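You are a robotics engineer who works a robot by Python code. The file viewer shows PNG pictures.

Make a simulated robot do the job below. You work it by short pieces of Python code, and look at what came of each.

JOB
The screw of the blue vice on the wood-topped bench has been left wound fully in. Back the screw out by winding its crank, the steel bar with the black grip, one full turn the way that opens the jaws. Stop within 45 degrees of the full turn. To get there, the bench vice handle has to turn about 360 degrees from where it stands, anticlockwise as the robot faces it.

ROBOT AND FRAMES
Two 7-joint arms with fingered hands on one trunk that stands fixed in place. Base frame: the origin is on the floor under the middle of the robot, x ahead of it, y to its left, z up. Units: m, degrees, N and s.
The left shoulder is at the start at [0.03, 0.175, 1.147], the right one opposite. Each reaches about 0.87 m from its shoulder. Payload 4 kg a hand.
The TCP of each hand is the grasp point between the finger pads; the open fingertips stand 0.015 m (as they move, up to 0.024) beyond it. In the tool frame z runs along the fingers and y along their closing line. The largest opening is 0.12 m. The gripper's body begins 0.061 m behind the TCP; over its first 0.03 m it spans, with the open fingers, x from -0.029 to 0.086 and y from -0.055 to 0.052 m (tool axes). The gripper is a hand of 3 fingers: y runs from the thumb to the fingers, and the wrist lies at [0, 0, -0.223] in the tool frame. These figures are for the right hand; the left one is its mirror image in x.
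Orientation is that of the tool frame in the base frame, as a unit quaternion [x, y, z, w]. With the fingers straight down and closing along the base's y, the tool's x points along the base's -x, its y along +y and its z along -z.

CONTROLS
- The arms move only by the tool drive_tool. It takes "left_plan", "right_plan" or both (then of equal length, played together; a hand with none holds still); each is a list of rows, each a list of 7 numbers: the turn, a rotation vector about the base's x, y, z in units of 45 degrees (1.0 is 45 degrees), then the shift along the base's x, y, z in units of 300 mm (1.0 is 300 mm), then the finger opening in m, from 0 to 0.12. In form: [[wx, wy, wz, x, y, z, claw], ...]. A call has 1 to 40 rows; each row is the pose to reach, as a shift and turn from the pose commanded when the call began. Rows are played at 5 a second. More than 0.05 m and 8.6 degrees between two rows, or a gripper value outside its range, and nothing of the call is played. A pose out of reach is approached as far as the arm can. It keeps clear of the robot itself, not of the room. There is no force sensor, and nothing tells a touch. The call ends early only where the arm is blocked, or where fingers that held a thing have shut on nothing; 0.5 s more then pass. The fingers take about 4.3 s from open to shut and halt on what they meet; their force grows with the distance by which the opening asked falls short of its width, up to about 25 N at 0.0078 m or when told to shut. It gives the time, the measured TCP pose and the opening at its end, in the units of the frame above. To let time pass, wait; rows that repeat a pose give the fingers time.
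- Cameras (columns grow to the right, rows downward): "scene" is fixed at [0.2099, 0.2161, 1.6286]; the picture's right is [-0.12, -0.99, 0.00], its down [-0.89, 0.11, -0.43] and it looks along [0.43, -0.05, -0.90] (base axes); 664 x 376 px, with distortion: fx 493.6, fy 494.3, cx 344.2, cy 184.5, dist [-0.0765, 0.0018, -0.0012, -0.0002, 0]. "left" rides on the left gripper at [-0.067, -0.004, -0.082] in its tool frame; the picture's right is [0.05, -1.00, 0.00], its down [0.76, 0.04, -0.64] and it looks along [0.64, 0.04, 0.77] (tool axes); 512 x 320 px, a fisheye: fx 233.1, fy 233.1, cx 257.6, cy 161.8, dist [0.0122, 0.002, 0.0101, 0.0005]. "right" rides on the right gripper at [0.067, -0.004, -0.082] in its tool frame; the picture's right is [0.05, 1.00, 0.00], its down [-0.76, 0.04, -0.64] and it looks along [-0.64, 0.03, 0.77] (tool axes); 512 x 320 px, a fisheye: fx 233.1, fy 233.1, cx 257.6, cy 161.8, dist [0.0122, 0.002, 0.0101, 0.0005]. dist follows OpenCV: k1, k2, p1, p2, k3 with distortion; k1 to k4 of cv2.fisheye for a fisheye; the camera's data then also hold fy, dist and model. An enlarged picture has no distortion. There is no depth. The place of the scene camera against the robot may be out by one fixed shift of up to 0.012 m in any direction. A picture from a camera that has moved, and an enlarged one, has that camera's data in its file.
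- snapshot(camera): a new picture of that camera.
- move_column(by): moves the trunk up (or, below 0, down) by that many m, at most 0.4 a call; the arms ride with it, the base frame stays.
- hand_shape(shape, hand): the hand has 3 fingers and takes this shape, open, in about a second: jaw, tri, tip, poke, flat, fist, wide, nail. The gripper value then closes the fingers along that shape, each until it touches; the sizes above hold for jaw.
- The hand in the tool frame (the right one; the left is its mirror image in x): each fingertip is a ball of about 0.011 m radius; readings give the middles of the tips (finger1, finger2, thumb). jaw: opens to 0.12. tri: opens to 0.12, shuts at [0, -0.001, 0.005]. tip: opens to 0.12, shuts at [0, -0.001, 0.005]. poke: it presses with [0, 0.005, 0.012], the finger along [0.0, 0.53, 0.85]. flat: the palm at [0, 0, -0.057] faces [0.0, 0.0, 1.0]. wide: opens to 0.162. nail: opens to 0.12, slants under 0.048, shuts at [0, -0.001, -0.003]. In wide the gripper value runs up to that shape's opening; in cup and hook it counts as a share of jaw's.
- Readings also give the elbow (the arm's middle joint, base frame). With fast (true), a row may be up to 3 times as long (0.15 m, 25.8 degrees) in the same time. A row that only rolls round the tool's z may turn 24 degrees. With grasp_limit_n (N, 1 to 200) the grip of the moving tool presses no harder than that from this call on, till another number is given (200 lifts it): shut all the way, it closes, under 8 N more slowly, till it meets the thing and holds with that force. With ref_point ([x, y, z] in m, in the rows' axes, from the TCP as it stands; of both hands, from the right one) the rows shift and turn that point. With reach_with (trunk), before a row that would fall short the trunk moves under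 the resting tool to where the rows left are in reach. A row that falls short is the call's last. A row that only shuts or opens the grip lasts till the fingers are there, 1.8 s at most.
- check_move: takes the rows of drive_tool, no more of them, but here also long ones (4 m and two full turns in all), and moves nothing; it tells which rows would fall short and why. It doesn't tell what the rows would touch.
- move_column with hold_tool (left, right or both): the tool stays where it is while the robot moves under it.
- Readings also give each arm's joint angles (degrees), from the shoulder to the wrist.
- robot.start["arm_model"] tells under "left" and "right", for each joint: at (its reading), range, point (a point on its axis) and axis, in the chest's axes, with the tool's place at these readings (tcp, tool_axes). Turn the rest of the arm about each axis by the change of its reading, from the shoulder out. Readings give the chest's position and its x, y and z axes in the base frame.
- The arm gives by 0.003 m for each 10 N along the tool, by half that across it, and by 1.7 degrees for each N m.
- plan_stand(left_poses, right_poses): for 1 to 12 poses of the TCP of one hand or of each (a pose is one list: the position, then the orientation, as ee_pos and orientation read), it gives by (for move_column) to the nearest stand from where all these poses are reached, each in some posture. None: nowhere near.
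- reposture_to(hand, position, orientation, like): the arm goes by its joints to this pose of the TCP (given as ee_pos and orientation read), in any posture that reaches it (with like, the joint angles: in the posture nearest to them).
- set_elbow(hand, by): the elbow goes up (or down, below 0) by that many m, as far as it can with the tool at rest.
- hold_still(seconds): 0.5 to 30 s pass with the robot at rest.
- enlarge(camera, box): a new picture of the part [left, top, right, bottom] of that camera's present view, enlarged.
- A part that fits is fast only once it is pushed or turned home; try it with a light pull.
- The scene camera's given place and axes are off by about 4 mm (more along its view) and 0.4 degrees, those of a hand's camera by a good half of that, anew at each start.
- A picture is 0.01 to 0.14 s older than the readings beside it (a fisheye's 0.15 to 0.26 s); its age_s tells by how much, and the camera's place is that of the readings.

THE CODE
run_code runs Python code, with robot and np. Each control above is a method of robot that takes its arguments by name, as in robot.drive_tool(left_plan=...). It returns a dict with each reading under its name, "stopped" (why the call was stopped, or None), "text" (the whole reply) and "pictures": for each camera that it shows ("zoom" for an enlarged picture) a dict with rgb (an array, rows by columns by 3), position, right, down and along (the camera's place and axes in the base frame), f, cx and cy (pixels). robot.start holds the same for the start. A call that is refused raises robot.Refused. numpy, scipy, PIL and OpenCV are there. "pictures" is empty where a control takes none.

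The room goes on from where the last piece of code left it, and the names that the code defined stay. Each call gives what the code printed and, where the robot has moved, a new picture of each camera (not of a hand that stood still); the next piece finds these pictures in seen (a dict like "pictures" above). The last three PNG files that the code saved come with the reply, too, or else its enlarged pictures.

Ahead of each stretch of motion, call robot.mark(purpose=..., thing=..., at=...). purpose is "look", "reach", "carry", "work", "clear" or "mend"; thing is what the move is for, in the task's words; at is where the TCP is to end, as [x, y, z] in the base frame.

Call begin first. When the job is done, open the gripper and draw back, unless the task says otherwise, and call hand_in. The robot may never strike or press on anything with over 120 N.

Request:
begin()

```text
The code runs in /workdir/runs/start0.
time: 0.0
left_ee_pos: [0.4663, 0.4411, 1.034]
left_orientation: [0.0, 1.0, 0.0, 0.001]
left_finger_gap: 0.1197
left_shape: jaw
left_fingertips: [[-0.0153, 0.0708, 0.0055], [0.0158, 0.0705, 0.0047], [0.0003, -0.0721, 0.0032]]
left_joint angles: [10.9, 29.1, -21.9, 84.8, -8.1, 58.0, 64.3]
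left_elbow: [0.2135, 0.3152, 1.3864]
right_ee_pos: [0.5051, -0.0815, 1.0735]
right_orientation: [-0.001, 1.0, -0.001, 0.0]
right_finger_gap: 0.12
right_shape: jaw
right_fingertips: [[0.0151, 0.0696, 0.0051], [-0.0152, 0.0698, 0.0046], [-0.0004, -0.072, 0.0031]]
right_joint angles: [-28.9, 36.6, -18.5, 88.5, -9.8, 61.4, -71.5]
right_elbow: [0.2318, -0.1648, 1.412]
trunk travel left (down, up): [-0.209, 0.331]
chest position: [0.0001, 0.0006, 1.1471]
chest axes: [[1.0, 0.0, -0.0004], [0.0, 1.0, 0.0], [0.0004, 0.0, 1.0]]
at 0 s; pictures: scene, right, left
```

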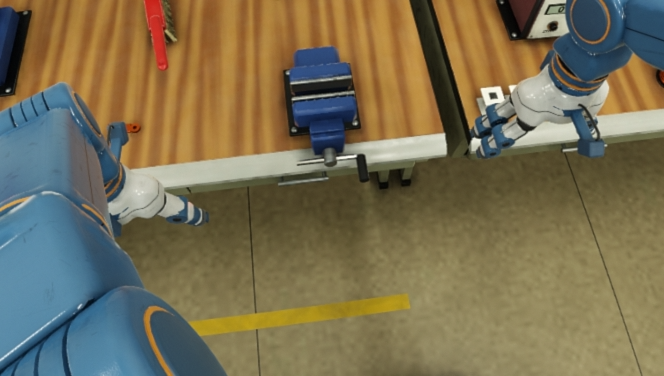

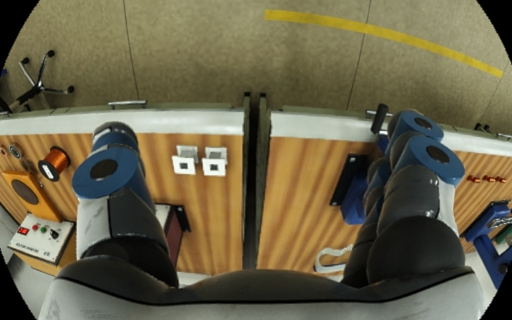

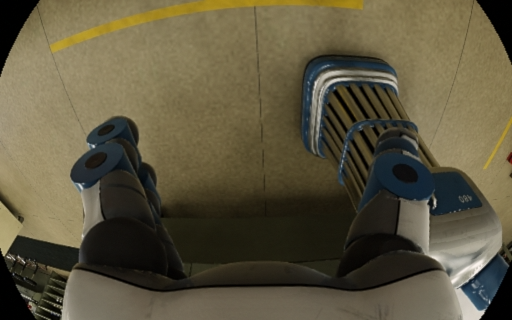

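```python
import json
print(robot.start.keys())
print(robot.start['arm_model'])
for k,p in robot.start['pictures'].items():
    print(k,{a:b for a,b in p.items() if a!='rgb'})
z=robot.enlarge(camera='scene',box=[280,110,390,200])
print({a:b for a,b in z['pictures']['zoom'].items() if a!='rgb'}, z['pictures']['zoom']['rgb'].shape)
z2=robot.enlarge(camera='right',box=[330,80,430,170])
print({a:b for a,b in z2['pictures']['zoom'].items() if a!='rgb'}, z2['pictures']['zoom']['rgb'].shape)
z3=robot.enlarge(camera='scene',box=[240,30,420,210])
```

```text
dict_keys(['stopped', 'text', 'time', 'left_ee_pos', 'left_orientation', 'left_finger_gap', 'left_shape', 'left_fingertips', 'left_joint angles', 'left_elbow', 'right_ee_pos', 'right_orientation', 'right_finger_gap', 'right_shape', 'right_fingertips', 'right_joint angles', 'right_elbow', 'trunk travel left (down, up)', 'chest position', 'chest axes', 'pictures', 'arm_model'])
{'left': {'at': [10.87, 29.09, -21.94, 84.84, -8.09, 57.95, 64.33], 'range': [[-129.0, 129.0], [-84.0, 118.0], [-147.0, 147.0], [2.0, 147.0], [-164.0, 164.0], [-115.0, 115.0], [-172.0, 172.0]], 'point': [[0.0296, 0.1201, -0.1501], [0.0295, 0.1749, 0.0002], [0.0772, 0.2135, 0.0791], [0.2145, 0.3153, 0.2413], [0.3045, 0.3641, 0.2197], [0.4645, 0.4408, 0.1094], [0.4647, 0.4408, 0.0394]], 'axis': [[-0.0004, 0.3429, 0.9394], [-0.1884, 0.9225, -0.3368], [-0.4772, -0.3857, -0.7896], [-0.4954, 0.8602, -0.1208], [-0.7658, -0.3669, 0.5281], [-0.4328, 0.9015, -0.0013], [-0.0032, -0.0001, 1.0]], 'slides': [False, False, False, False, False, False, False], 'tcp': [0.4652, 0.4408, -0.1132], 'tool_axes': [[-1.0, 0.0004, -0.0032], [0.0004, 1.0, 0.0001], [0.0032, 0.0001, -1.0]]}, 'right': {'at': [-28.91, 36.63, -18.46, 88.55, -9.79, 61.39, -71.45], 'range': [[-129.0, 129.0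], [-84.0, 118.0], [-147.0, 147.0], [2.0, 147.0], [-164.0, 164.0], [-115.0, 115.0], [-172.0, 172.0]], 'point': [[0.0296, -0.1202, -0.1501], [0.0295, -0.1751, 0.0002], [0.0816, -0.1755, 0.0854], [0.2328, -0.1664, 0.2661], [0.3326, -0.1394, 0.2502], [0.5066, -0.0811, 0.1502], [0.5066, -0.0811, 0.0802]], 'axis': [[0.0004, 0.3429, -0.9394], [-0.4836, 0.8223, 0.3], [0.522, -0.0042, 0.853], [-0.2362, 0.9602, 0.1493], [0.8326, 0.2791, -0.4784], [-0.3179, 0.9481, -0.0001], [0.0005, 0.0001, -1.0]], 'slides': [False, False, False, False, False, False, False], 'tcp': [0.5067, -0.081, -0.0723], 'tool_axes': [[-1.0, 0.0002, -0.0005], [0.0002, 1.0, 0.0001], [0.0005, 0.0001, -1.0]]}}
scene {'position': array([0.2099, 0.2161, 1.6286]), 'right': array([-0.1234, -0.9924,  0.    ]), 'down': array([-0.8948,  0.1112, -0.4324]), 'along': array([ 0.4291, -0.0533, -0.9017]), 'f': 493.6, 'cx': 344.2, 'cy': 184.5, 'fy': 494.3, 'dist': array([-0.0765,  0.0018, -0.0012, -0.0002,  0.    ]), 'model': 'radial', 'age_s': 0.046}
right {'position': array([ 0.4407, -0.0848,  1.1562]), 'right': array([-5.190e-02,  9.986e-01, -5.000e-04]), 'down': array([0.7643, 0.0401, 0.6436]), 'along': array([ 0.6428,  0.0331, -0.7653]), 'f': 233.1, 'cx': 257.6, 'cy': 161.8, 'fy': 233.1, 'dist': array([0.0122, 0.002 , 0.0101, 0.0005]), 'model': 'fisheye', 'age_s': 0.209}
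left {'position': array([0.5335, 0.4369, 1.1153]), 'right': array([-0.0542, -0.9985,  0.    ]), 'down': array([-0.765 ,  0.0415,  0.6427]), 'along': array([-0.6418,  0.0349, -0.7661]), 'f': 233.1, 'cx': 257.6, 'cy': 161.8, 'fy': 233.1, 'dist': array([0.0122, 0.002 , 0.0101, 0.0005]), 'model': 'fisheye', 'age_s': 0.227}
{'position': array([0.2099, 0.2161, 1.6286]), 'right': array([-0.1234, -0.9924,  0.    ]), 'down': array([-0.8948,  0.1112, -0.4324]), 'along': array([ 0.4291, -0.0533, -0.9017]), 'f': 2064.3, 'cx': 370.5, 'cy': 311.6, 'age_s': 0.046} (377, 664, 3)
{'position': array([ 0.4407, -0.0848,  1.1562]), 'right': array([-5.190e-02,  9.986e-01, -5.000e-04]), 'down': array([0.7643, 0.0401, 0.6436]), 'along': array([ 0.6428,  0.0331, -0.7653]), 'f': 816.4, 'cx': -261.9, 'cy': 421.8, 'age_s': 0.209} (512, 512, 3)
at 0 s; pictures: 002_zoom.png, 003_zoom.png, 004_zoom.png
```

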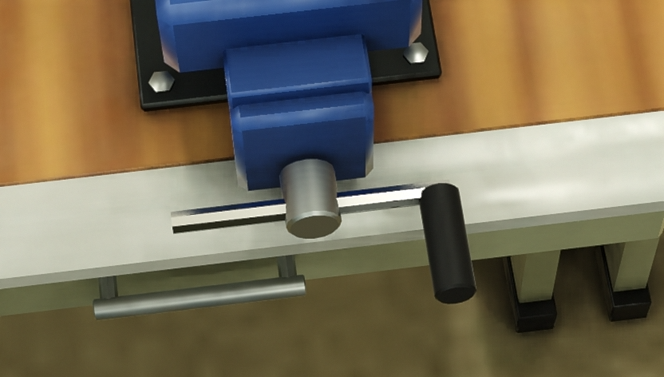

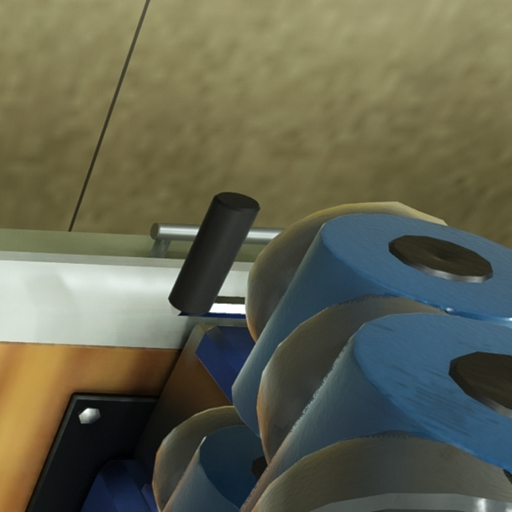

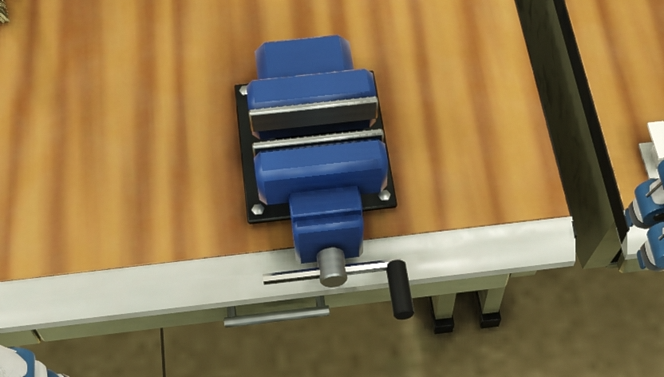

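```python
from PIL import Image, ImageDraw
import cv2
from scipy.spatial.transform import Rotation as R
def ray(p,u,v):
    if p.get('model')=='fisheye':
        K=np.array([[p['f'],0,p['cx']],[0,p['fy'],p['cy']],[0,0,1]])
        x,y=cv2.fisheye.undistortPoints(np.array([[[u,v]]],float),K,np.array(p['dist'],float))[0,0]
    elif p.get('model')=='radial':
        K=np.array([[p['f'],0,p['cx']],[0,p['fy'],p['cy']],[0,0,1]])
        x,y=cv2.undistortPoints(np.array([[[u,v]]],float),K,np.array(p['dist'],float))[0,0]
    else:
        x=(u-p['cx'])/p['f'];y=(v-p['cy'])/p.get('fy',p['f'])
    d=p['right']*x+p['down']*y+p['along']
    return np.array(p['position']),d/np.linalg.norm(d)
def tri(rs):
    A=np.zeros((3,3));b=np.zeros(3)
    for o,d in rs:
        M=np.eye(3)-np.outer(d,d);A+=M;b+=M@o
    X=np.linalg.solve(A,b)
    return X,[np.linalg.norm(np.cross(X-o,d)) for o,d in rs]
def proj(p,X):
    X=np.atleast_2d(X)-p['position']
    c=np.c_[X@p['right'],X@p['down'],X@p['along']]
    K=np.array([[p['f'],0,p['cx']],[0,p.get('fy',p['f']),p['cy']],[0,0,1]])
    if p.get('model')=='fisheye':
        return cv2.fisheye.projectPoints(c[None],np.zeros(3),np.zeros(3),K,np.array(p['dist'],float))[0].reshape(-1,2)
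    return cv2.projectPoints(c,np.zeros(3),np.zeros(3),K,np.array(p.get('dist',np.zeros(5)),float))[0].reshape(-1,2)
def atz(r,z): o,d=r; return o+d*(z-o[2])/d[2]
S=z['pictures']['zoom'];Rr=z2['pictures']['zoom'];S3=z3['pictures']['zoom']
np.set_printoptions(precision=4,suppress=True)
for n,a,b in [('grip end',(455,295),(237,202)),('grip base',(439,192),(190,304)),('bolt',(416,51),(90,415)),('plate corner',(441,73),(74,394))]:
    print(n,tri([ray(S,*a),ray(Rr,*b)]))
a=robot.enlarge(camera='scene',box=[315,142,380,186])
b=robot.enlarge(camera='right',box=[355,95,405,145])
c=robot.enlarge(camera='right',box=[260,80,420,240])
```

```text
grip end (array([0.5844, 0.1324, 0.8364]), [np.float64(0.005233108605215332), np.float64(0.005233108605215302)])
grip base (array([0.6347, 0.1329, 0.8363]), [np.float64(0.005415995141720732), np.float64(0.005415995141720647)])
bolt (array([0.7313, 0.1301, 0.7998]), [np.float64(0.005371193179079277), np.float64(0.00537119317907914)])
plate corner (array([0.7211, 0.1193, 0.7943]), [np.float64(0.005452549083683743), np.float64(0.005452549083683876)])
at 0 s; pictures: 005_zoom.png, 006_zoom.png, 007_zoom.png
```

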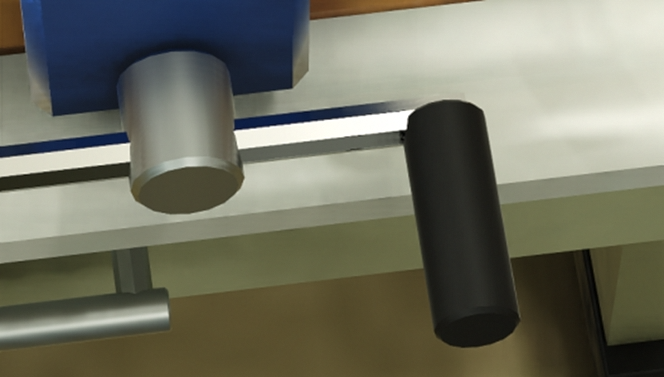

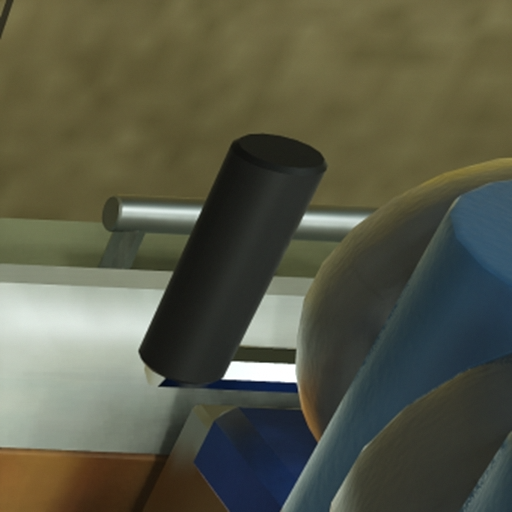

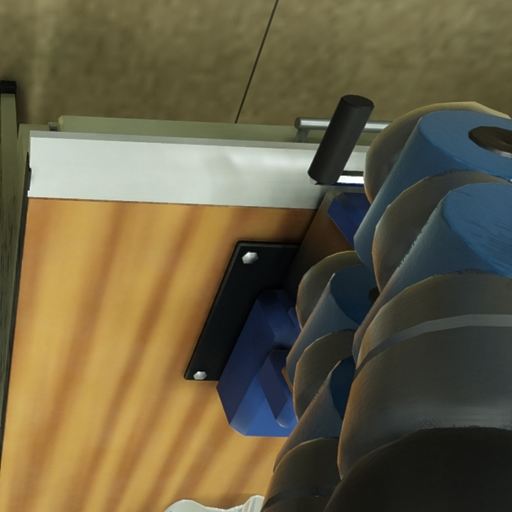

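```python
A=a['pictures']['zoom'];B=b['pictures']['zoom'];C=c['pictures']['zoom']
print('grip end',tri([ray(A,477,329),ray(B,280,153)]))
print('drawer handle end',tri([ray(A,168,309),ray(B,111,213)]))
print('bench corner wood',tri([ray(S3,570,217),ray(C,28,198)]))
print('bench corner front',tri([ray(S3,575,261),ray(C,30,137)]))
for n,uv in [('hub end',(187,189)),('hub base',(175,85)),('grip end',(477,329)),('grip base',(446,120)),('bar r',(405,128))]:
    print(n,atz(ray(A,*uv),0.836))
print('bar left',atz(ray(S,172,222),0.836))
for n,uv in [('plate FL',(142,110)),('plate FR',(441,75))]:
    print(n,atz(ray(S,*uv),0.795))
for n,uv in [('plate BL',(235,86)),('plate BR',(374,70)),('FL',(248,222)),('FR',(397,206))]:
    print(n,atz(ray(S3,*uv),0.795))
for n,uv in [('edge L',(0,331)),('edge R',(575,261)),('wood L',(0,280)),('wood R',(570,217))]:
    print(n,atz(ray(S3,*uv),0.789))
print(A['f'],B['f'])
```

```text
grip end (array([0.5843, 0.1324, 0.8367]), [np.float64(0.005406216399325086), np.float64(0.005406216399325095)])
drawer handle end (array([0.6726, 0.1919, 0.6836]), [np.float64(0.00556112788013688), np.float64(0.005561127880136741)])
bench corner wood (array([ 0.6973, -0.0464,  0.7796]), [np.float64(0.004314988682571773), np.float64(0.00431498868257138)])
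bench corner front (array([ 0.6574, -0.0471,  0.7609]), [np.float64(0.005665680476910204), np.float64(0.005665680476910438)])
hub end [0.6309 0.1887 0.836 ]
hub base [0.6563 0.1885 0.836 ]
grip end [0.5906 0.1323 0.836 ]
grip base [0.6407 0.1319 0.836 ]
bar r [0.6398 0.1409 0.836 ]
bar left [0.6406 0.2496 0.836 ]
plate FL [0.7241 0.2604 0.795 ]
plate FR [0.7259 0.1183 0.795 ]
plate BL [0.8875 0.2615 0.795 ]
plate BR [0.8904 0.119  0.795 ]
FL [0.7255 0.2606 0.795 ]
FR [0.7257 0.1182 0.795 ]
edge L [0.6423 0.4924 0.789 ]
edge R [ 0.6491 -0.0395  0.789 ]
wood L [0.6951 0.4939 0.789 ]
wood R [ 0.6968 -0.0449  0.789 ]
4228.1 1667.4
at 0 s; pictures: none, as the robot has not moved
```

```python
st=robot.start
Rg=R.from_matrix(np.array([[0,0,1],[0,1,0],[-1,0,0]]))
print(Rg.as_quat())
p0=np.array(st['left_ee_pos']);R0=R.from_quat(st['left_orientation'])
def row(p,Rm,g,p0,R0):
    return list((Rm*R0.inv()).as_rotvec(degrees=True)/45)+list((np.array(p)-p0)/0.3)+[g]
pre=np.array([0.53,0.132,0.838])
def bez(P,t):
    P=[np.array(q,float) for q in P]
    while len(P)>1: P=[(1-t)*P[i]+t*P[i+1] for i in range(len(P)-1)]
    return P[0]
ctrl=[p0,[0.47,0.30,0.98],[0.47,0.14,0.85],pre]
N=16
rv=(Rg*R0.inv()).as_rotvec()
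path=[(bez(ctrl,i/N),R.from_rotvec(rv*min(1,i/(N-1)))*R0,0.12-0.06*i/N) for i in range(1,N+1)]
rows=[row(p,Rm,g,p0,R0) for p,Rm,g in path]
circ=[row([0.6,0.189-0.057*np.cos(t),0.836+0.057*np.sin(t)],Rg,0.06,p0,R0) for t in np.radians(np.arange(0,361,20))]
r=robot.check_move(left_plan=rows+circ)
print(r['text'])
print(r.keys())
```

```text
[0.     0.7071 0.     0.7071]
every row is in reach
left fingertips at the last pose, as now bent (base frame): [[0.604, 0.203, 0.85], [0.604, 0.203, 0.82], [0.602, 0.06, 0.835]]
dict_keys(['stopped', 'text', 'every row is in reach', 'left fingertips at the last pose, as now bent (base frame)', 'pictures'])
at 0 s; pictures: scene
```

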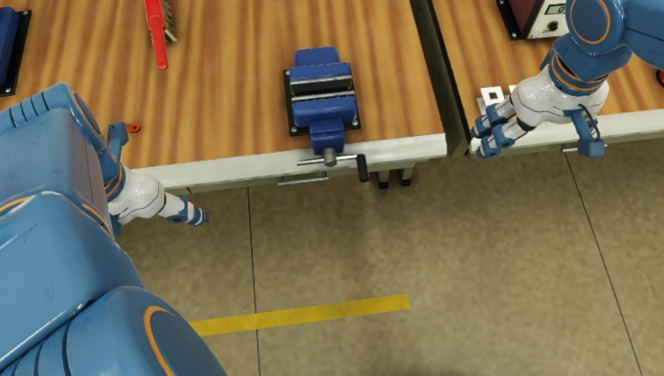

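```python
pre=np.array([0.535,0.132,0.837])
ctrl=[p0,[0.49,0.33,0.97],[0.50,0.15,0.85],pre]
N=16
ss=[(0.5*(i/N)+0.5*(3*(i/N)**2-2*(i/N)**3)) for i in range(1,N+1)]
path=[(bez(ctrl,s),R.from_rotvec(rv*s)*R0,0.12-0.06*s) for s in ss]
rows=[row(p,Rm,g,p0,R0) for p,Rm,g in path]
print(robot.check_move(left_plan=rows)['text'])
robot.mark(purpose='reach',thing='black grip of the vice crank',at=[0.6,0.132,0.837])
r=robot.drive_tool(left_plan=rows)
print(r['text'])
l=robot.enlarge(camera='left',box=[140,30,360,250])
s=robot.enlarge(camera='scene',box=[280,130,430,230])
```

```text
every row is in reach
left fingertips at the last pose, as now bent (base frame): [[0.539, 0.203, 0.851], [0.539, 0.203, 0.821], [0.537, 0.06, 0.836]]
time: 3.7
left_ee_pos: [0.5335, 0.133, 0.8368]
left_orientation: [-0.001, 0.707, -0.001, 0.707]
left_finger_gap: 0.0582
left_shape: jaw
left_fingertips: [[-0.0154, 0.0385, 0.005], [0.0149, 0.0383, 0.0051], [-0.0003, -0.0412, 0.0038]]
left_joint angles: [8.5, 84.1, -4.0, 111.3, -9.2, -105.9, 71.6]
left_elbow: [0.3623, 0.2241, 1.1291]
right_ee_pos: [0.505, -0.0813, 1.0736]
right_orientation: [-0.001, 1.0, -0.001, -0.001]
right_finger_gap: 0.12
right_shape: jaw
right_fingertips: [[0.0151, 0.0696, 0.0051], [-0.0152, 0.0698, 0.0046], [-0.0004, -0.072, 0.0031]]
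right_joint angles: [-28.9, 36.6, -18.4, 88.5, -9.8, 61.5, -71.4]
right_elbow: [0.2318, -0.1648, 1.412]
left joints allow a turn about the tool's z of: [310.0, -160.0]
trunk travel left (down, up): [-0.209, 0.331]
chest position: [0.0001, 0.0006, 1.147]
chest axes: [[1.0, 0.0, -0.0005], [0.0, 1.0, -0.0001], [0.0005, 0.0001, 1.0]]
at 4 s; pictures: scene, left, 012_zoom.png, 013_zoom.png
```

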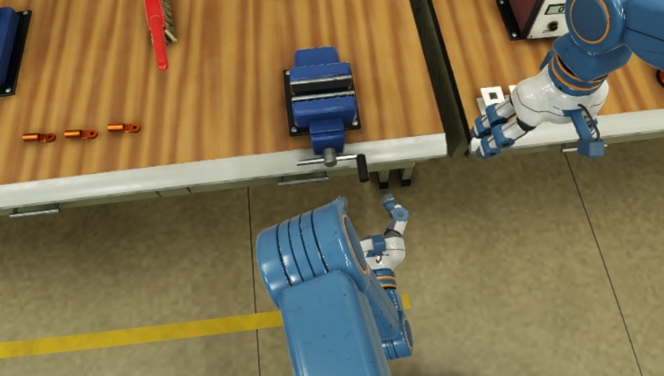

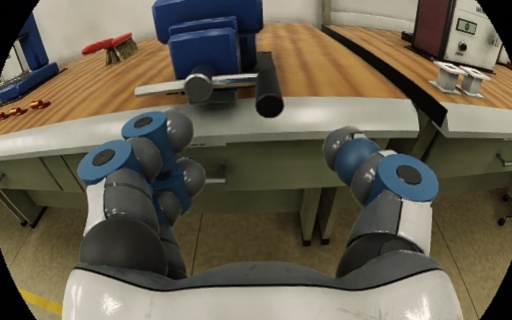

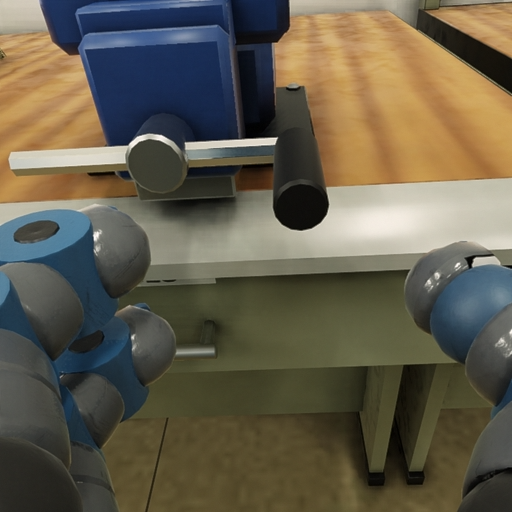

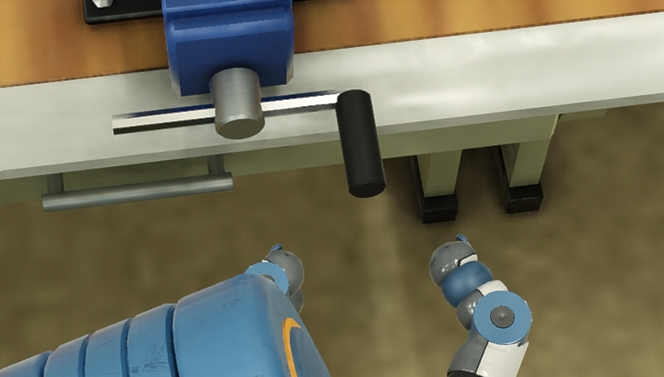

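```python
L=l['pictures']['zoom'];S2=s['pictures']['zoom']
cur=r
def tips(cur): return np.array(cur['left_ee_pos'])+R.from_quat(cur['left_orientation']).apply(np.array(cur['left_fingertips']))
T=tips(cur);print(T)
print('scene proj',proj(S2,T));print('left proj',proj(L,T))
print('grip end L+R',tri([ray(L,301,205),ray(B,280,153)]))
print('grip end L+S',tri([ray(L,301,205),ray(A,477,329)]))
print('hub end L+S',tri([ray(L,156,165),ray(A,187,189)]))
print('bar left L+S',tri([ray(L,12,163),ray(S,172,222)]))
print('bolt L+R',tri([ray(L,293,87),ray(Rr,90,415)]), tri([ray(L,293,87),ray(S,416,51)]))
print('drawer handle',tri([ray(L,216,351),ray(B,111,213)]), tri([ray(L,216,351),ray(A,168,309)]))
l2=robot.enlarge(camera='left',box=[175,30,295,150])
```

```text
[[0.5385 0.1715 0.8521]
 [0.5386 0.1713 0.8218]
 [0.5373 0.0918 0.8372]]
scene proj [[299.068  285.8769]
 [299.3921 310.9823]
 [469.7915 281.3303]]
left proj [[102.68   247.5609]
 [137.7089 343.7263]
 [447.5332 289.1374]]
grip end L+R (array([0.5755, 0.1258, 0.8425]), [np.float64(0.0007077626023098847), np.float64(0.0007077626023099202)])
grip end L+S (array([0.5923, 0.1284, 0.8331]), [np.float64(0.0036420884214523816), np.float64(0.0036420884214523794)])
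hub end L+S (array([0.6336, 0.1862, 0.8332]), [np.float64(0.002664145579948865), np.float64(0.0026641455799488807)])
bar left L+S (array([0.6418, 0.2491, 0.8348]), [np.float64(0.0007437875977196623), np.float64(0.000743787597719828)])
bolt L+R (array([0.6991, 0.1166, 0.8396]), [np.float64(0.00974765348477679), np.float64(0.009747653484776929)]) (array([0.7107, 0.1287, 0.8425]), [np.float64(0.0046143255261680395), np.float64(0.004614325526168066)])
drawer handle (array([0.6578, 0.1797, 0.7013]), [np.float64(0.00029263615139027985), np.float64(0.00029263615139023437)]) (array([0.6868, 0.1892, 0.6706]), [np.float64(0.002753267464992143), np.float64(0.0027532674649921166)])
at 4 s; pictures: 015_zoom.png
```

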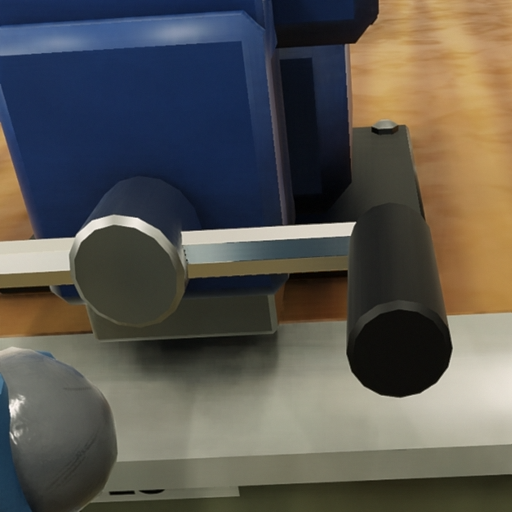

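```python
from scipy.optimize import least_squares
L2=l2['pictures']['zoom']
obs={ # name: [(cam id, picture, u, v)]
 'grip':[('L',L2,400,350),('R',B,280,153),('S',A,477,329)],
 'hub':[('L',L2,127,272),('S',A,187,189)],
 'barL':[('L',L,12,163),('S',S,172,222)],
 'draw':[('L',L,216,351),('R',B,111,213),('S',A,168,309)],
 'boltFR':[('R',Rr,90,415),('S',S,416,51)],
 'boltBR':[('L',L2,385,125),('R',C,200,376)],
 'plateBR':[('L',L2,408,126),('R',C,185,378),('S',S3,374,70)],
 'plateFR':[('R',Rr,74,394),('S',S,441,73)],
}
known=[(T[2],[('S',S2,453,265),('L',L,449,289)]),(T[0],[('S',S2,281,271),('L',L,103,250)]),(T[1],[('L',L,138,344)])]
names=list(obs)
def adj(p,c):
    q=dict(p);Rm=R.from_rotvec(c[3:])
    q['position']=p['position']+c[:3]
    for k in('right','down','along'): q[k]=Rm.apply(p[k])
    return q
def res(x):
    cs={'S':x[0:6],'L':x[6:12],'R':x[12:18]};out=[]
    for i,n in enumerate(names):
        X=x[18+3*i:21+3*i]
        for cid,p,u,v in obs[n]: out+=list((proj(adj(p,cs[cid]),X)[0]-[u,v])/(2.0))
    for X,os in known:
        for cid,p,u,v in os: out+=list((proj(adj(p,cs[cid]),X)[0]-[u,v])/4.0)
    out+=list(cs['S'][:3]/0.008)+list(cs['S'][3:]/0.006)
    for k in 'LR': out+=list(cs[k][:3]/0.002)+list(cs[k][3:]/0.005)
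    return np.array(out)
x0=np.r_[np.zeros(18),np.concatenate([tri([ray(p,u,v) for _,p,u,v in obs[n]])[0] for n in names])]
sol=least_squares(res,x0,x_scale=0.001)
print(sol.cost,sol.x[:18].reshape(3,6))
cov=np.linalg.inv(sol.jac.T@sol.jac)
P={}
for i,n in enumerate(names):
    P[n]=sol.x[18+3*i:21+3*i];print(n,P[n],np.sqrt(np.diag(cov))[18+3*i:21+3*i])
cs={'S':sol.x[0:6],'L':sol.x[6:12],'R':sol.x[12:18]}
print('radius',np.linalg.norm((P['hub']-P['grip'])[1:]))
d=(P['grip']-L2['position'])@L2['along'];print('grip dia L',105/L2['f']*d,'S',87/A['f']*((P['grip']-A['position'])@A['along']))
d=(P['hub']-L2['position'])@L2['along'];print('hub dia L',117/L2['f']*d,'S',114/A['f']*((P['hub']-A['position'])@A['along']))
for n,uv in [('edge L',(0,331)),('edge R',(575,261)),('wood L',(0,280)),('wood R',(570,217))]:
    print(n,atz(ray(adj(S3,cs['S']),*uv),0.79))
```

```text
4.5845287778044375 [[-0.0034 -0.0043 -0.0088 -0.0026  0.0009 -0.0054]
 [ 0.      0.0001  0.0005  0.0006  0.0025  0.0017]
 [ 0.0013 -0.0016 -0.     -0.0026 -0.0036 -0.002 ]]
grip [0.5797 0.1255 0.8398] [0.0016 0.0006 0.0012]
hub [0.62   0.1802 0.8397] [0.0018 0.0008 0.0012]
barL [0.6292 0.2406 0.8399] [0.002  0.0013 0.0015]
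draw [0.6664 0.1829 0.6907] [0.0026 0.0012 0.0032]
boltFR [0.7214 0.1214 0.8083] [0.003  0.0012 0.003 ]
boltBR [0.8625 0.1218 0.808 ] [0.0049 0.0015 0.0024]
plateBR [0.8699 0.1111 0.8053] [0.0043 0.0014 0.0024]
plateFR [0.7115 0.111  0.8029] [0.003  0.0011 0.003 ]
radius 0.05472269700573696
grip dia L 0.01738947709784843 S 0.017999357880949893
hub dia L 0.023952393622438114 S 0.023976280526568406
edge L [0.6339 0.48   0.79  ]
edge R [ 0.6385 -0.0454  0.79  ]
wood L [0.686  0.4811 0.79  ]
wood R [ 0.6857 -0.0511  0.79  ]
at 4 s; pictures: none, as the robot has not moved
```

```python
cmd=pre.copy()
gp=np.array([0.596,0.1230,0.840])
robot.mark(purpose='reach',thing='black grip of the vice crank',at=list(gp))
rows=[]
for s_,g in [(0.25,0.054),(0.55,0.048),(0.85,0.042),(1.0,0.036)]:
    p=cmd+(gp-cmd)*np.array([s_,min(1,s_*1.8),min(1,s_*1.8)])
    rows.append(row(p,Rg,g,cmd,Rg))
rows.append(row(gp,Rg,0.0,cmd,Rg))
cur=robot.drive_tool(left_plan=rows,grasp_limit_n=15)
cmd=gp.copy()
print(cur['text']);print(tips(cur))
l=robot.enlarge(camera='left',box=[140,50,360,270])
s=robot.enlarge(camera='scene',box=[280,130,430,230])
```

```text
time: 7.2
left_ee_pos: [0.5978, 0.1227, 0.8388]
left_orientation: [-0.001, 0.707, -0.001, 0.707]
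left_finger_gap: 0.0061
left_shape: jaw
left_fingertips: [[-0.0179, 0.0065, 0.0051], [0.0169, 0.0062, 0.0042], [-0.0003, -0.0144, 0.0019]]
left_joint angles: [7.4, 83.4, -1.7, 100.8, -7.6, -94.4, 71.3]
left_elbow: [0.3592, 0.2162, 1.135]
right_ee_pos: [0.5054, -0.0816, 1.0735]
right_orientation: [-0.001, 1.0, -0.001, -0.001]
right_finger_gap: 0.12
right_shape: jaw
right_fingertips: [[0.0151, 0.0696, 0.0051], [-0.0152, 0.0698, 0.0046], [-0.0004, -0.072, 0.0031]]
right_joint angles: [-28.9, 36.6, -18.4, 88.5, -9.8, 61.5, -71.4]
right_elbow: [0.2318, -0.1648, 1.412]
left joints allow a turn about the tool's z of: [310.0, -160.0]
trunk travel left (down, up): [-0.209, 0.331]
chest position: [0.0005, 0.0003, 1.147]
chest axes: [[1.0, 0.0, -0.0008], [0.0, 1.0, 0.0002], [0.0008, -0.0002, 1.0]]
[[0.6029 0.1293 0.8567]
 [0.602  0.1289 0.8219]
 [0.5997 0.1083 0.8391]]
at 7 s; pictures: scene, left, 017_zoom.png, 018_zoom.png
```

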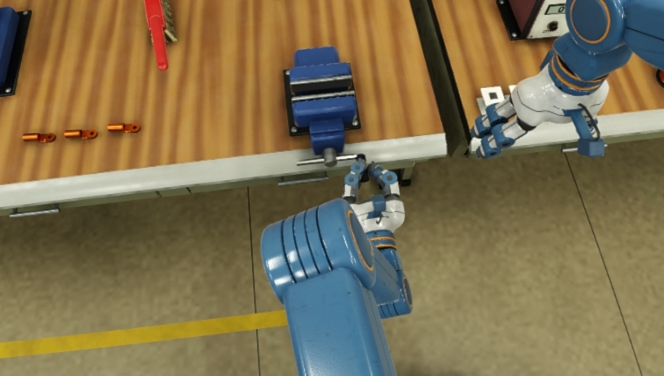

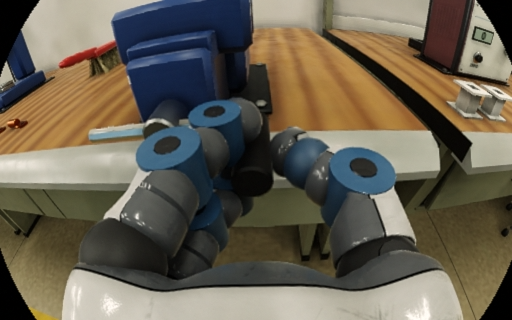

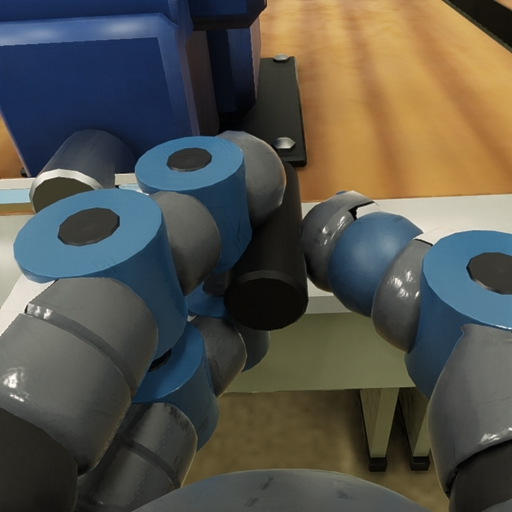

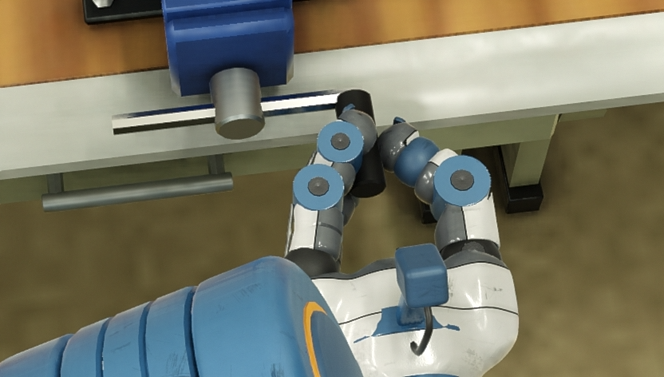

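```python
rad=0.055
cy,cz=gp[1]+rad,0.840
pitch=0.004
def cp(a):
    t=np.radians(a);return np.array([gp[0]-pitch*a/360,cy-rad*np.cos(t),cz+rad*np.sin(t)])
angs=[4,10,20,30,40,50,60,70,80,90,100,110,120]
robot.mark(purpose='work',thing='vice crank',at=list(cp(360)))
cur=robot.drive_tool(left_plan=[row(cp(a_),Rg,0.0,cmd,Rg) for a_ in angs])
cmd=cp(angs[-1])
print(cur['stopped'],cmd);print(cur['text']);print(tips(cur))
l=robot.enlarge(camera='left',box=[140,50,360,270])
s=robot.enlarge(camera='scene',box=[280,130,430,230])
s3=robot.enlarge(camera='scene',box=[240,30,420,210])
```

```text
None [0.5947 0.2055 0.8876]
time: 10.1
left_ee_pos: [0.5951, 0.2016, 0.8875]
left_orientation: [-0.002, 0.707, -0.004, 0.707]
left_finger_gap: 0.005
left_shape: jaw
left_fingertips: [[-0.018, 0.0029, 0.0028], [0.0198, 0.0002, 0.0013], [0.0001, -0.0089, -0.0009]]
left_joint angles: [12.1, 71.5, -6.9, 109.3, -14.3, -92.1, 76.6]
left_elbow: [0.3472, 0.268, 1.1907]
right_ee_pos: [0.5052, -0.0817, 1.0736]
right_orientation: [-0.001, 1.0, -0.001, -0.001]
right_finger_gap: 0.12
right_shape: jaw
right_fingertips: [[0.0151, 0.0696, 0.0051], [-0.0152, 0.0698, 0.0046], [-0.0004, -0.072, 0.0031]]
right_joint angles: [-29.0, 36.6, -18.4, 88.4, -9.8, 61.6, -71.4]
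right_elbow: [0.2315, -0.1629, 1.4123]
left joints allow a turn about the tool's z of: [320.0, -180.0]
trunk travel left (down, up): [-0.209, 0.331]
chest position: [0.0016, -0.0005, 1.1465]
chest axes: [[1.0, 0.0, -0.0006], [0.0, 1.0, 0.0003], [0.0006, -0.0003, 1.0]]
[[0.5979 0.2046 0.9055]
 [0.5964 0.2016 0.8677]
 [0.5942 0.1927 0.8875]]
at 10 s; pictures: scene, left, 021_zoom.png, 022_zoom.png, 023_zoom.png
```

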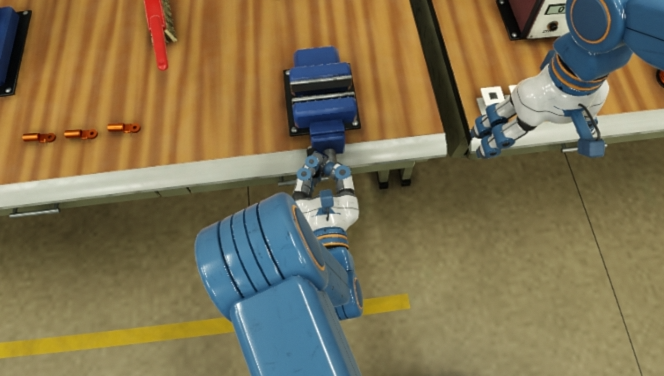

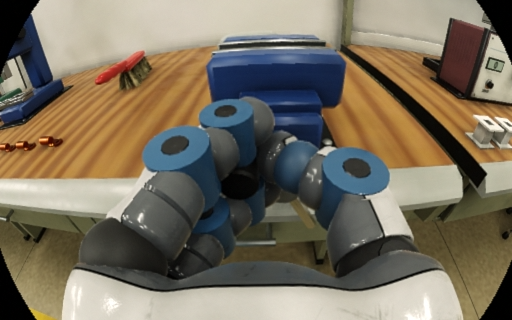

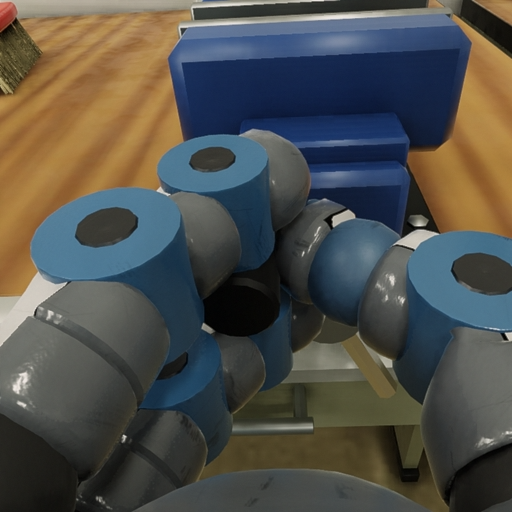

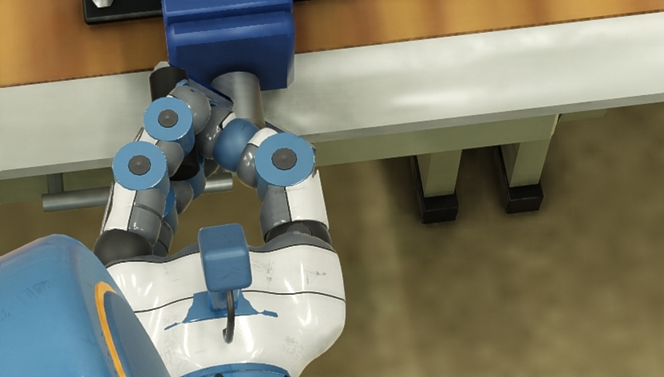

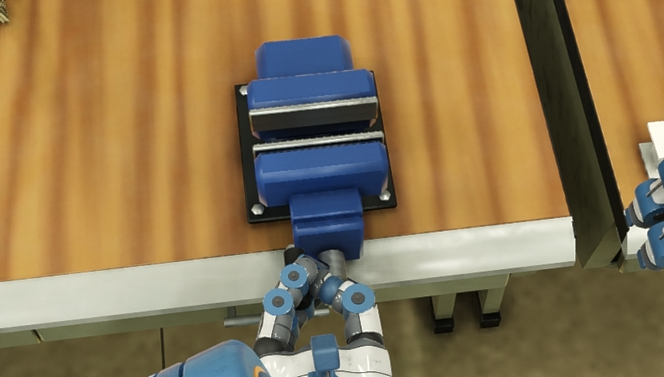

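```python
def atx(r,x): o,d=r; return o+d*(x-o[0])/d[0]
Lz=adj(l['pictures']['zoom'],cs['L'])
ge=atx(ray(Lz,241,308),0.5784);print('grip end',ge,'angle',np.degrees(np.arctan2(ge[2]-P['hub'][2],-(ge[1]-P['hub'][1]))),'r',np.linalg.norm((ge-P['hub'])[1:]))
print('in tool',R.from_quat(cur['left_orientation']).inv().apply(ge-np.array(cur['left_ee_pos'])))
hy,hz=0.1803,0.8398
def pose(a,phi,off):
    t=np.radians(a);Rm=R.from_rotvec([-np.radians(phi),0,0])*Rg
    g=np.array([gp[0]-pitch*a/360,hy-rad*np.cos(t),hz+rad*np.sin(t)])
    return g-Rm.apply([0,off,0]),Rm
for tot in (180,160,140,120):
    an=np.arange(130,361,10)
    rows=[row(*pose(a_,tot*(a_-120)/240,0.005),0.0,cmd,Rg) for a_ in an]
    print(tot,robot.check_move(left_plan=rows)['text'])
l3=robot.enlarge(camera='left',box=[190,120,300,230])
```

```text
grip end [0.5784 0.2093 0.8871] angle 121.52382370701633 r 0.05561720337529139
in tool [ 0.0004  0.0076 -0.0167]
180 left hand would fall short: row 22, 23, 24 (row 22: joint 2, 7 at its end (1 is at the shoulder); short by 0.003 m and 4.0 degrees; another posture of the arm reaches the last pose; with reach_with the robot looks for a place from which the rows are in reach)
left fingertips at the last pose, as now bent (base frame): [[0.594, 0.127, 0.821], [0.592, 0.13, 0.859], [0.59, 0.139, 0.839]]
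160 every row is in reach
left fingertips at the last pose, as now bent (base frame): [[0.594, 0.133, 0.823], [0.592, 0.123, 0.86], [0.59, 0.138, 0.844]]
140 every row is in reach
left fingertips at the last pose, as now bent (base frame): [[0.594, 0.138, 0.827], [0.592, 0.116, 0.858], [0.59, 0.136, 0.848]]
120 every row is in reach
left fingertips at the last pose, as now bent (base frame): [[0.594, 0.142, 0.832], [0.592, 0.11, 0.854], [0.59, 0.132, 0.851]]
at 10 s; pictures: scene, 029_zoom.png
```

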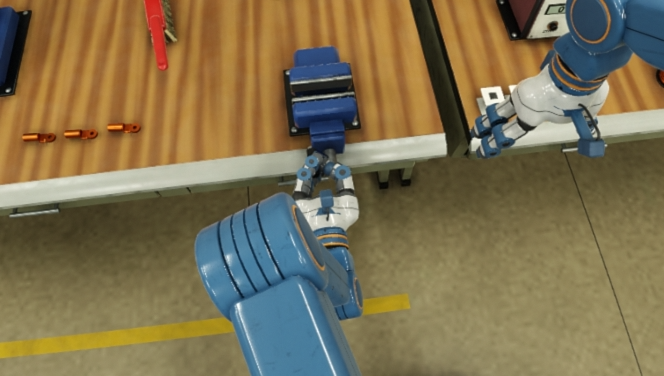

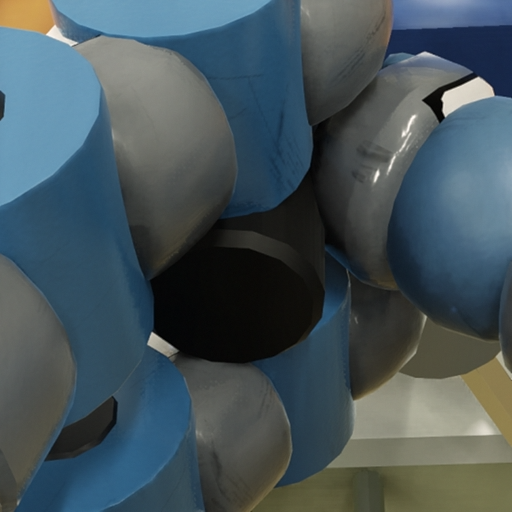

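```python
def plan(a_):
    off=0.0023+(0.0065-0.0023)*min(1,(a_-120)/40)
    return pose(a_,150*(a_-120)/240,off)
an=[124]+list(range(130,251,10))
Rc=Rg
robot.mark(purpose='work',thing='vice crank',at=list(plan(360)[0]))
cur=robot.drive_tool(left_plan=[row(*plan(a_),0.0,cmd,Rc) for a_ in an])
cmd,Rc=plan(an[-1])
print(cur['stopped'],cmd,Rc.as_quat());print(cur['text']);print(tips(cur))
l=robot.enlarge(camera='left',box=[140,50,360,270])
s=robot.enlarge(camera='scene',box=[280,130,430,230])
rr=robot.enlarge(camera='right',box=[330,50,450,170])
```

```text
None [0.5932 0.1981 0.7945] [-0.4604  0.5367 -0.4604  0.5367]
time: 13.3
left_ee_pos: [0.5939, 0.1984, 0.7967]
left_orientation: [-0.459, 0.535, -0.462, 0.539]
left_finger_gap: 0.0057
left_shape: jaw
left_fingertips: [[-0.018, 0.0029, 0.0028], [0.0199, -0.0008, 0.0018], [-0.0003, -0.0103, -0.0005]]
left_joint angles: [34.1, 87.6, 12.2, 93.7, -33.1, -84.8, 140.2]
left_elbow: [0.3127, 0.3361, 1.0674]
right_ee_pos: [0.5066, -0.0805, 1.0748]
right_orientation: [-0.001, 1.0, -0.001, 0.0]
right_finger_gap: 0.12
right_shape: jaw
right_fingertips: [[0.0151, 0.0696, 0.0051], [-0.0152, 0.0698, 0.0046], [-0.0004, -0.072, 0.0031]]
right_joint angles: [-28.9, 36.7, -18.4, 88.5, -9.8, 61.4, -71.4]
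right_elbow: [0.2328, -0.1652, 1.4134]
left joints allow a turn about the tool's z of: [360.0, -70.0]
trunk travel left (down, up): [-0.209, 0.331]
chest position: [0.0004, 0.0008, 1.1472]
chest axes: [[1.0, 0.0, 0.0003], [0.0, 1.0, 0.0], [-0.0003, 0.0, 1.0]]
[[0.5967 0.2166 0.7966]
 [0.5957 0.1786 0.7945]
 [0.5933 0.1971 0.8069]]
at 13 s; pictures: scene, left, 032_zoom.png, 033_zoom.png, 034_zoom.png
```

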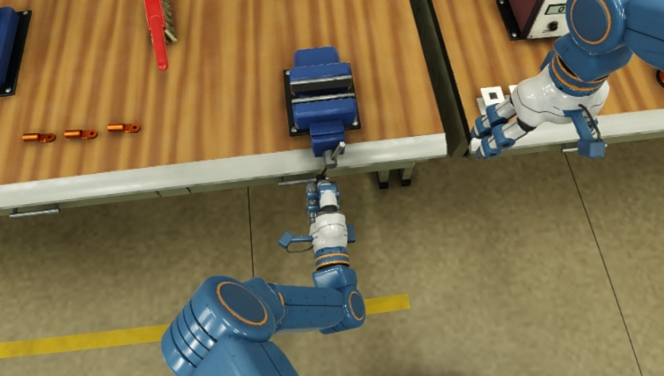

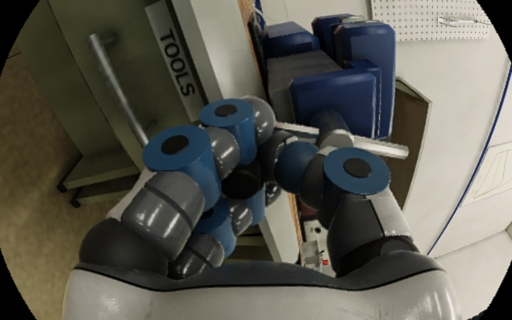

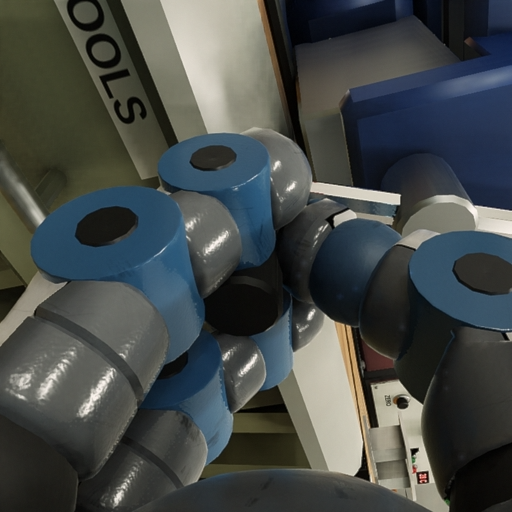

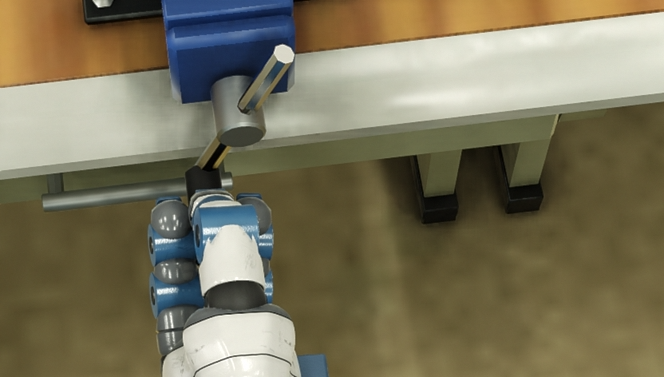

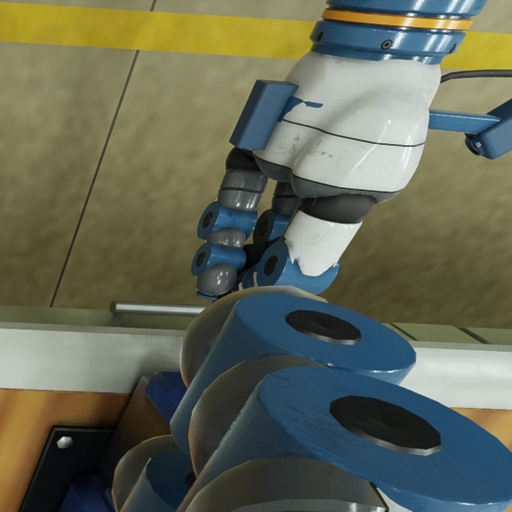

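```python
phi0=150*130/240
def plan2(a_):
    p,Rm=pose(a_,phi0+(138-phi0)*(a_-250)/112,0.0068)
    p[0]-=0.001*(a_-250)/112
    return p,Rm
an=[254]+list(range(260,351,10))+[358,362]
rows=[row(*plan2(a_),0.0,cmd,Rc) for a_ in an]
ck=robot.check_move(left_plan=rows);print(ck['text'])
if 'every row is in reach' in ck['text']:
    robot.mark(purpose='work',thing='vice crank',at=list(plan2(362)[0]))
    cur=robot.drive_tool(left_plan=rows)
    cmd,Rc=plan2(an[-1])
    print(cur['stopped'],cmd,Rc.as_quat());print(cur['text']);print(tips(cur))
    l=robot.enlarge(camera='left',box=[140,50,360,270])
    s=robot.enlarge(camera='scene',box=[280,130,430,230])
```

```text
every row is in reach
left fingertips at the last pose, as now bent (base frame): [[0.593, 0.14, 0.83], [0.591, 0.118, 0.861], [0.589, 0.138, 0.852]]
None [0.591  0.1304 0.8463] [-0.6601  0.2534 -0.6601  0.2534]
time: 16.3
left_ee_pos: [0.5919, 0.1319, 0.8437]
left_orientation: [0.661, -0.251, 0.659, -0.254]
left_finger_gap: 0.0051
left_shape: jaw
left_fingertips: [[-0.0201, 0.0061, 0.004], [0.0179, -0.0003, 0.0005], [-0.0001, -0.0091, -0.0008]]
left_joint angles: [51.9, 98.7, 41.5, 103.0, -42.9, -72.6, 164.1]
left_elbow: [0.2478, 0.3764, 0.9914]
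right_ee_pos: [0.5073, -0.0805, 1.0739]
right_orientation: [-0.001, 1.0, -0.001, -0.001]
right_finger_gap: 0.12
right_shape: jaw
right_fingertips: [[0.0151, 0.0696, 0.0051], [-0.0152, 0.0698, 0.0046], [-0.0004, -0.072, 0.0031]]
right_joint angles: [-28.9, 36.6, -18.4, 88.4, -9.8, 61.6, -71.4]
right_elbow: [0.2307, -0.1643, 1.4128]
left joints allow a turn about the tool's z of: [360.0, -20.0]
trunk travel left (down, up): [-0.209, 0.331]
chest position: [0.0003, -0.0006, 1.1461]
chest axes: [[1.0, 0.0, -0.0008], [0.0, 1.0, -0.0004], [0.0008, 0.0004, 1.0]]
[[0.5958 0.1408 0.8247]
 [0.5925 0.1202 0.8572]
 [0.5911 0.1387 0.8497]]
at 16 s; pictures: scene, left, 038_zoom.png, 039_zoom.png
```

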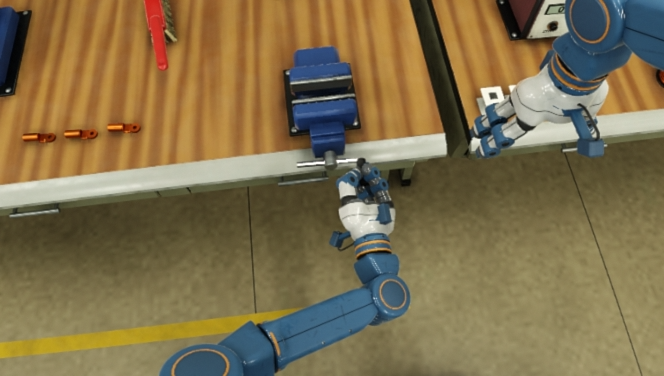

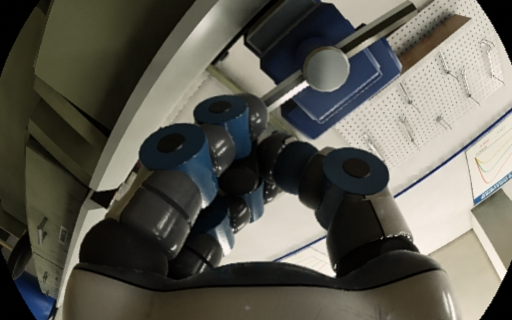

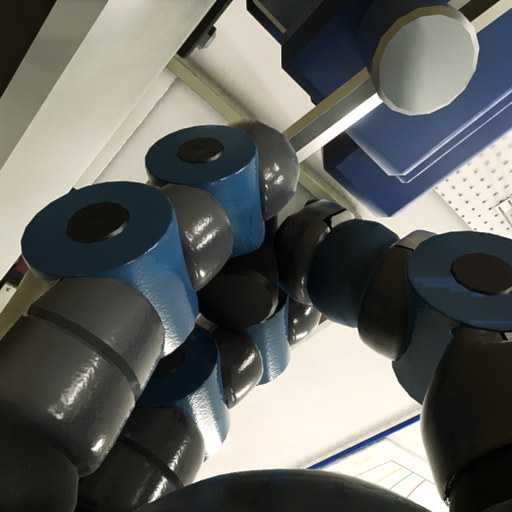

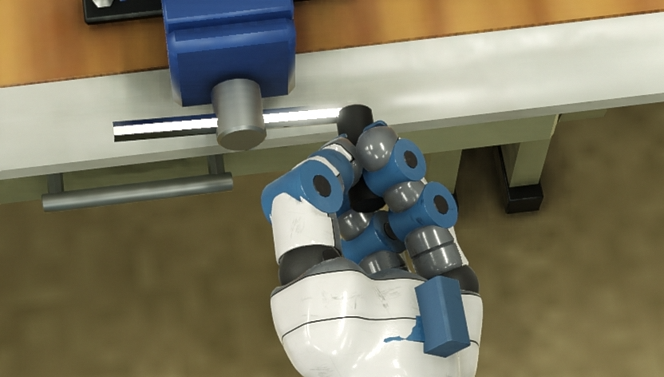

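```python
end=cmd+np.array([-0.10,0,0])
rows=[row(cmd,Rc,0.045,cmd,Rc)]+[row(cmd+np.array([-d,0,0]),Rc,g,cmd,Rc) for d,g in [(0.008,0.05),(0.025,0.055),(0.05,0.06),(0.075,0.065),(0.092,0.07),(0.10,0.075)]]
ck=robot.check_move(left_plan=rows);print(ck['text'])
if 'every row is in reach' in ck['text']:
    robot.mark(purpose='clear',thing='vice crank',at=list(end))
    cur=robot.drive_tool(left_plan=rows)
    cmd=end
    print(cur['stopped']);print(cur['text'])
    l=robot.enlarge(camera='left',box=[180,0,400,180])
    s=robot.enlarge(camera='scene',box=[280,110,390,200])
    s3=robot.enlarge(camera='scene',box=[240,30,420,210])
```

```text
every row is in reach
left fingertips at the last pose, as now bent (base frame): [[0.494, 0.139, 0.827], [0.491, 0.118, 0.859], [0.489, 0.137, 0.852]]
None
time: 19.0
left_ee_pos: [0.4903, 0.13, 0.8456]
left_orientation: [0.661, -0.252, 0.659, -0.256]
left_finger_gap: 0.0738
left_shape: jaw
left_fingertips: [[-0.0151, 0.0469, 0.0052], [0.0146, 0.0477, 0.0053], [-0.0005, -0.0494, 0.0039]]
left_joint angles: [59.9, 98.7, 32.9, 119.1, -50.5, -83.6, 158.8]
left_elbow: [0.2078, 0.4012, 0.9789]
right_ee_pos: [0.5068, -0.0809, 1.0737]
right_orientation: [-0.001, 1.0, -0.001, -0.001]
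right_finger_gap: 0.12
right_shape: jaw
right_fingertips: [[0.0151, 0.0696, 0.0051], [-0.0152, 0.0698, 0.0046], [-0.0004, -0.072, 0.0031]]
right_joint angles: [-28.9, 36.7, -18.4, 88.6, -9.8, 61.3, -71.4]
right_elbow: [0.2349, -0.1649, 1.4142]
left joints allow a turn about the tool's z of: [360.0, -30.0]
trunk travel left (down, up): [-0.209, 0.331]
chest position: [0.0003, -0.0002, 1.1475]
chest axes: [[1.0, 0.0, -0.0004], [0.0, 1.0, 0.0], [0.0004, 0.0, 1.0]]
at 19 s; pictures: scene, left, 043_zoom.png, 044_zoom.png, 045_zoom.png
```

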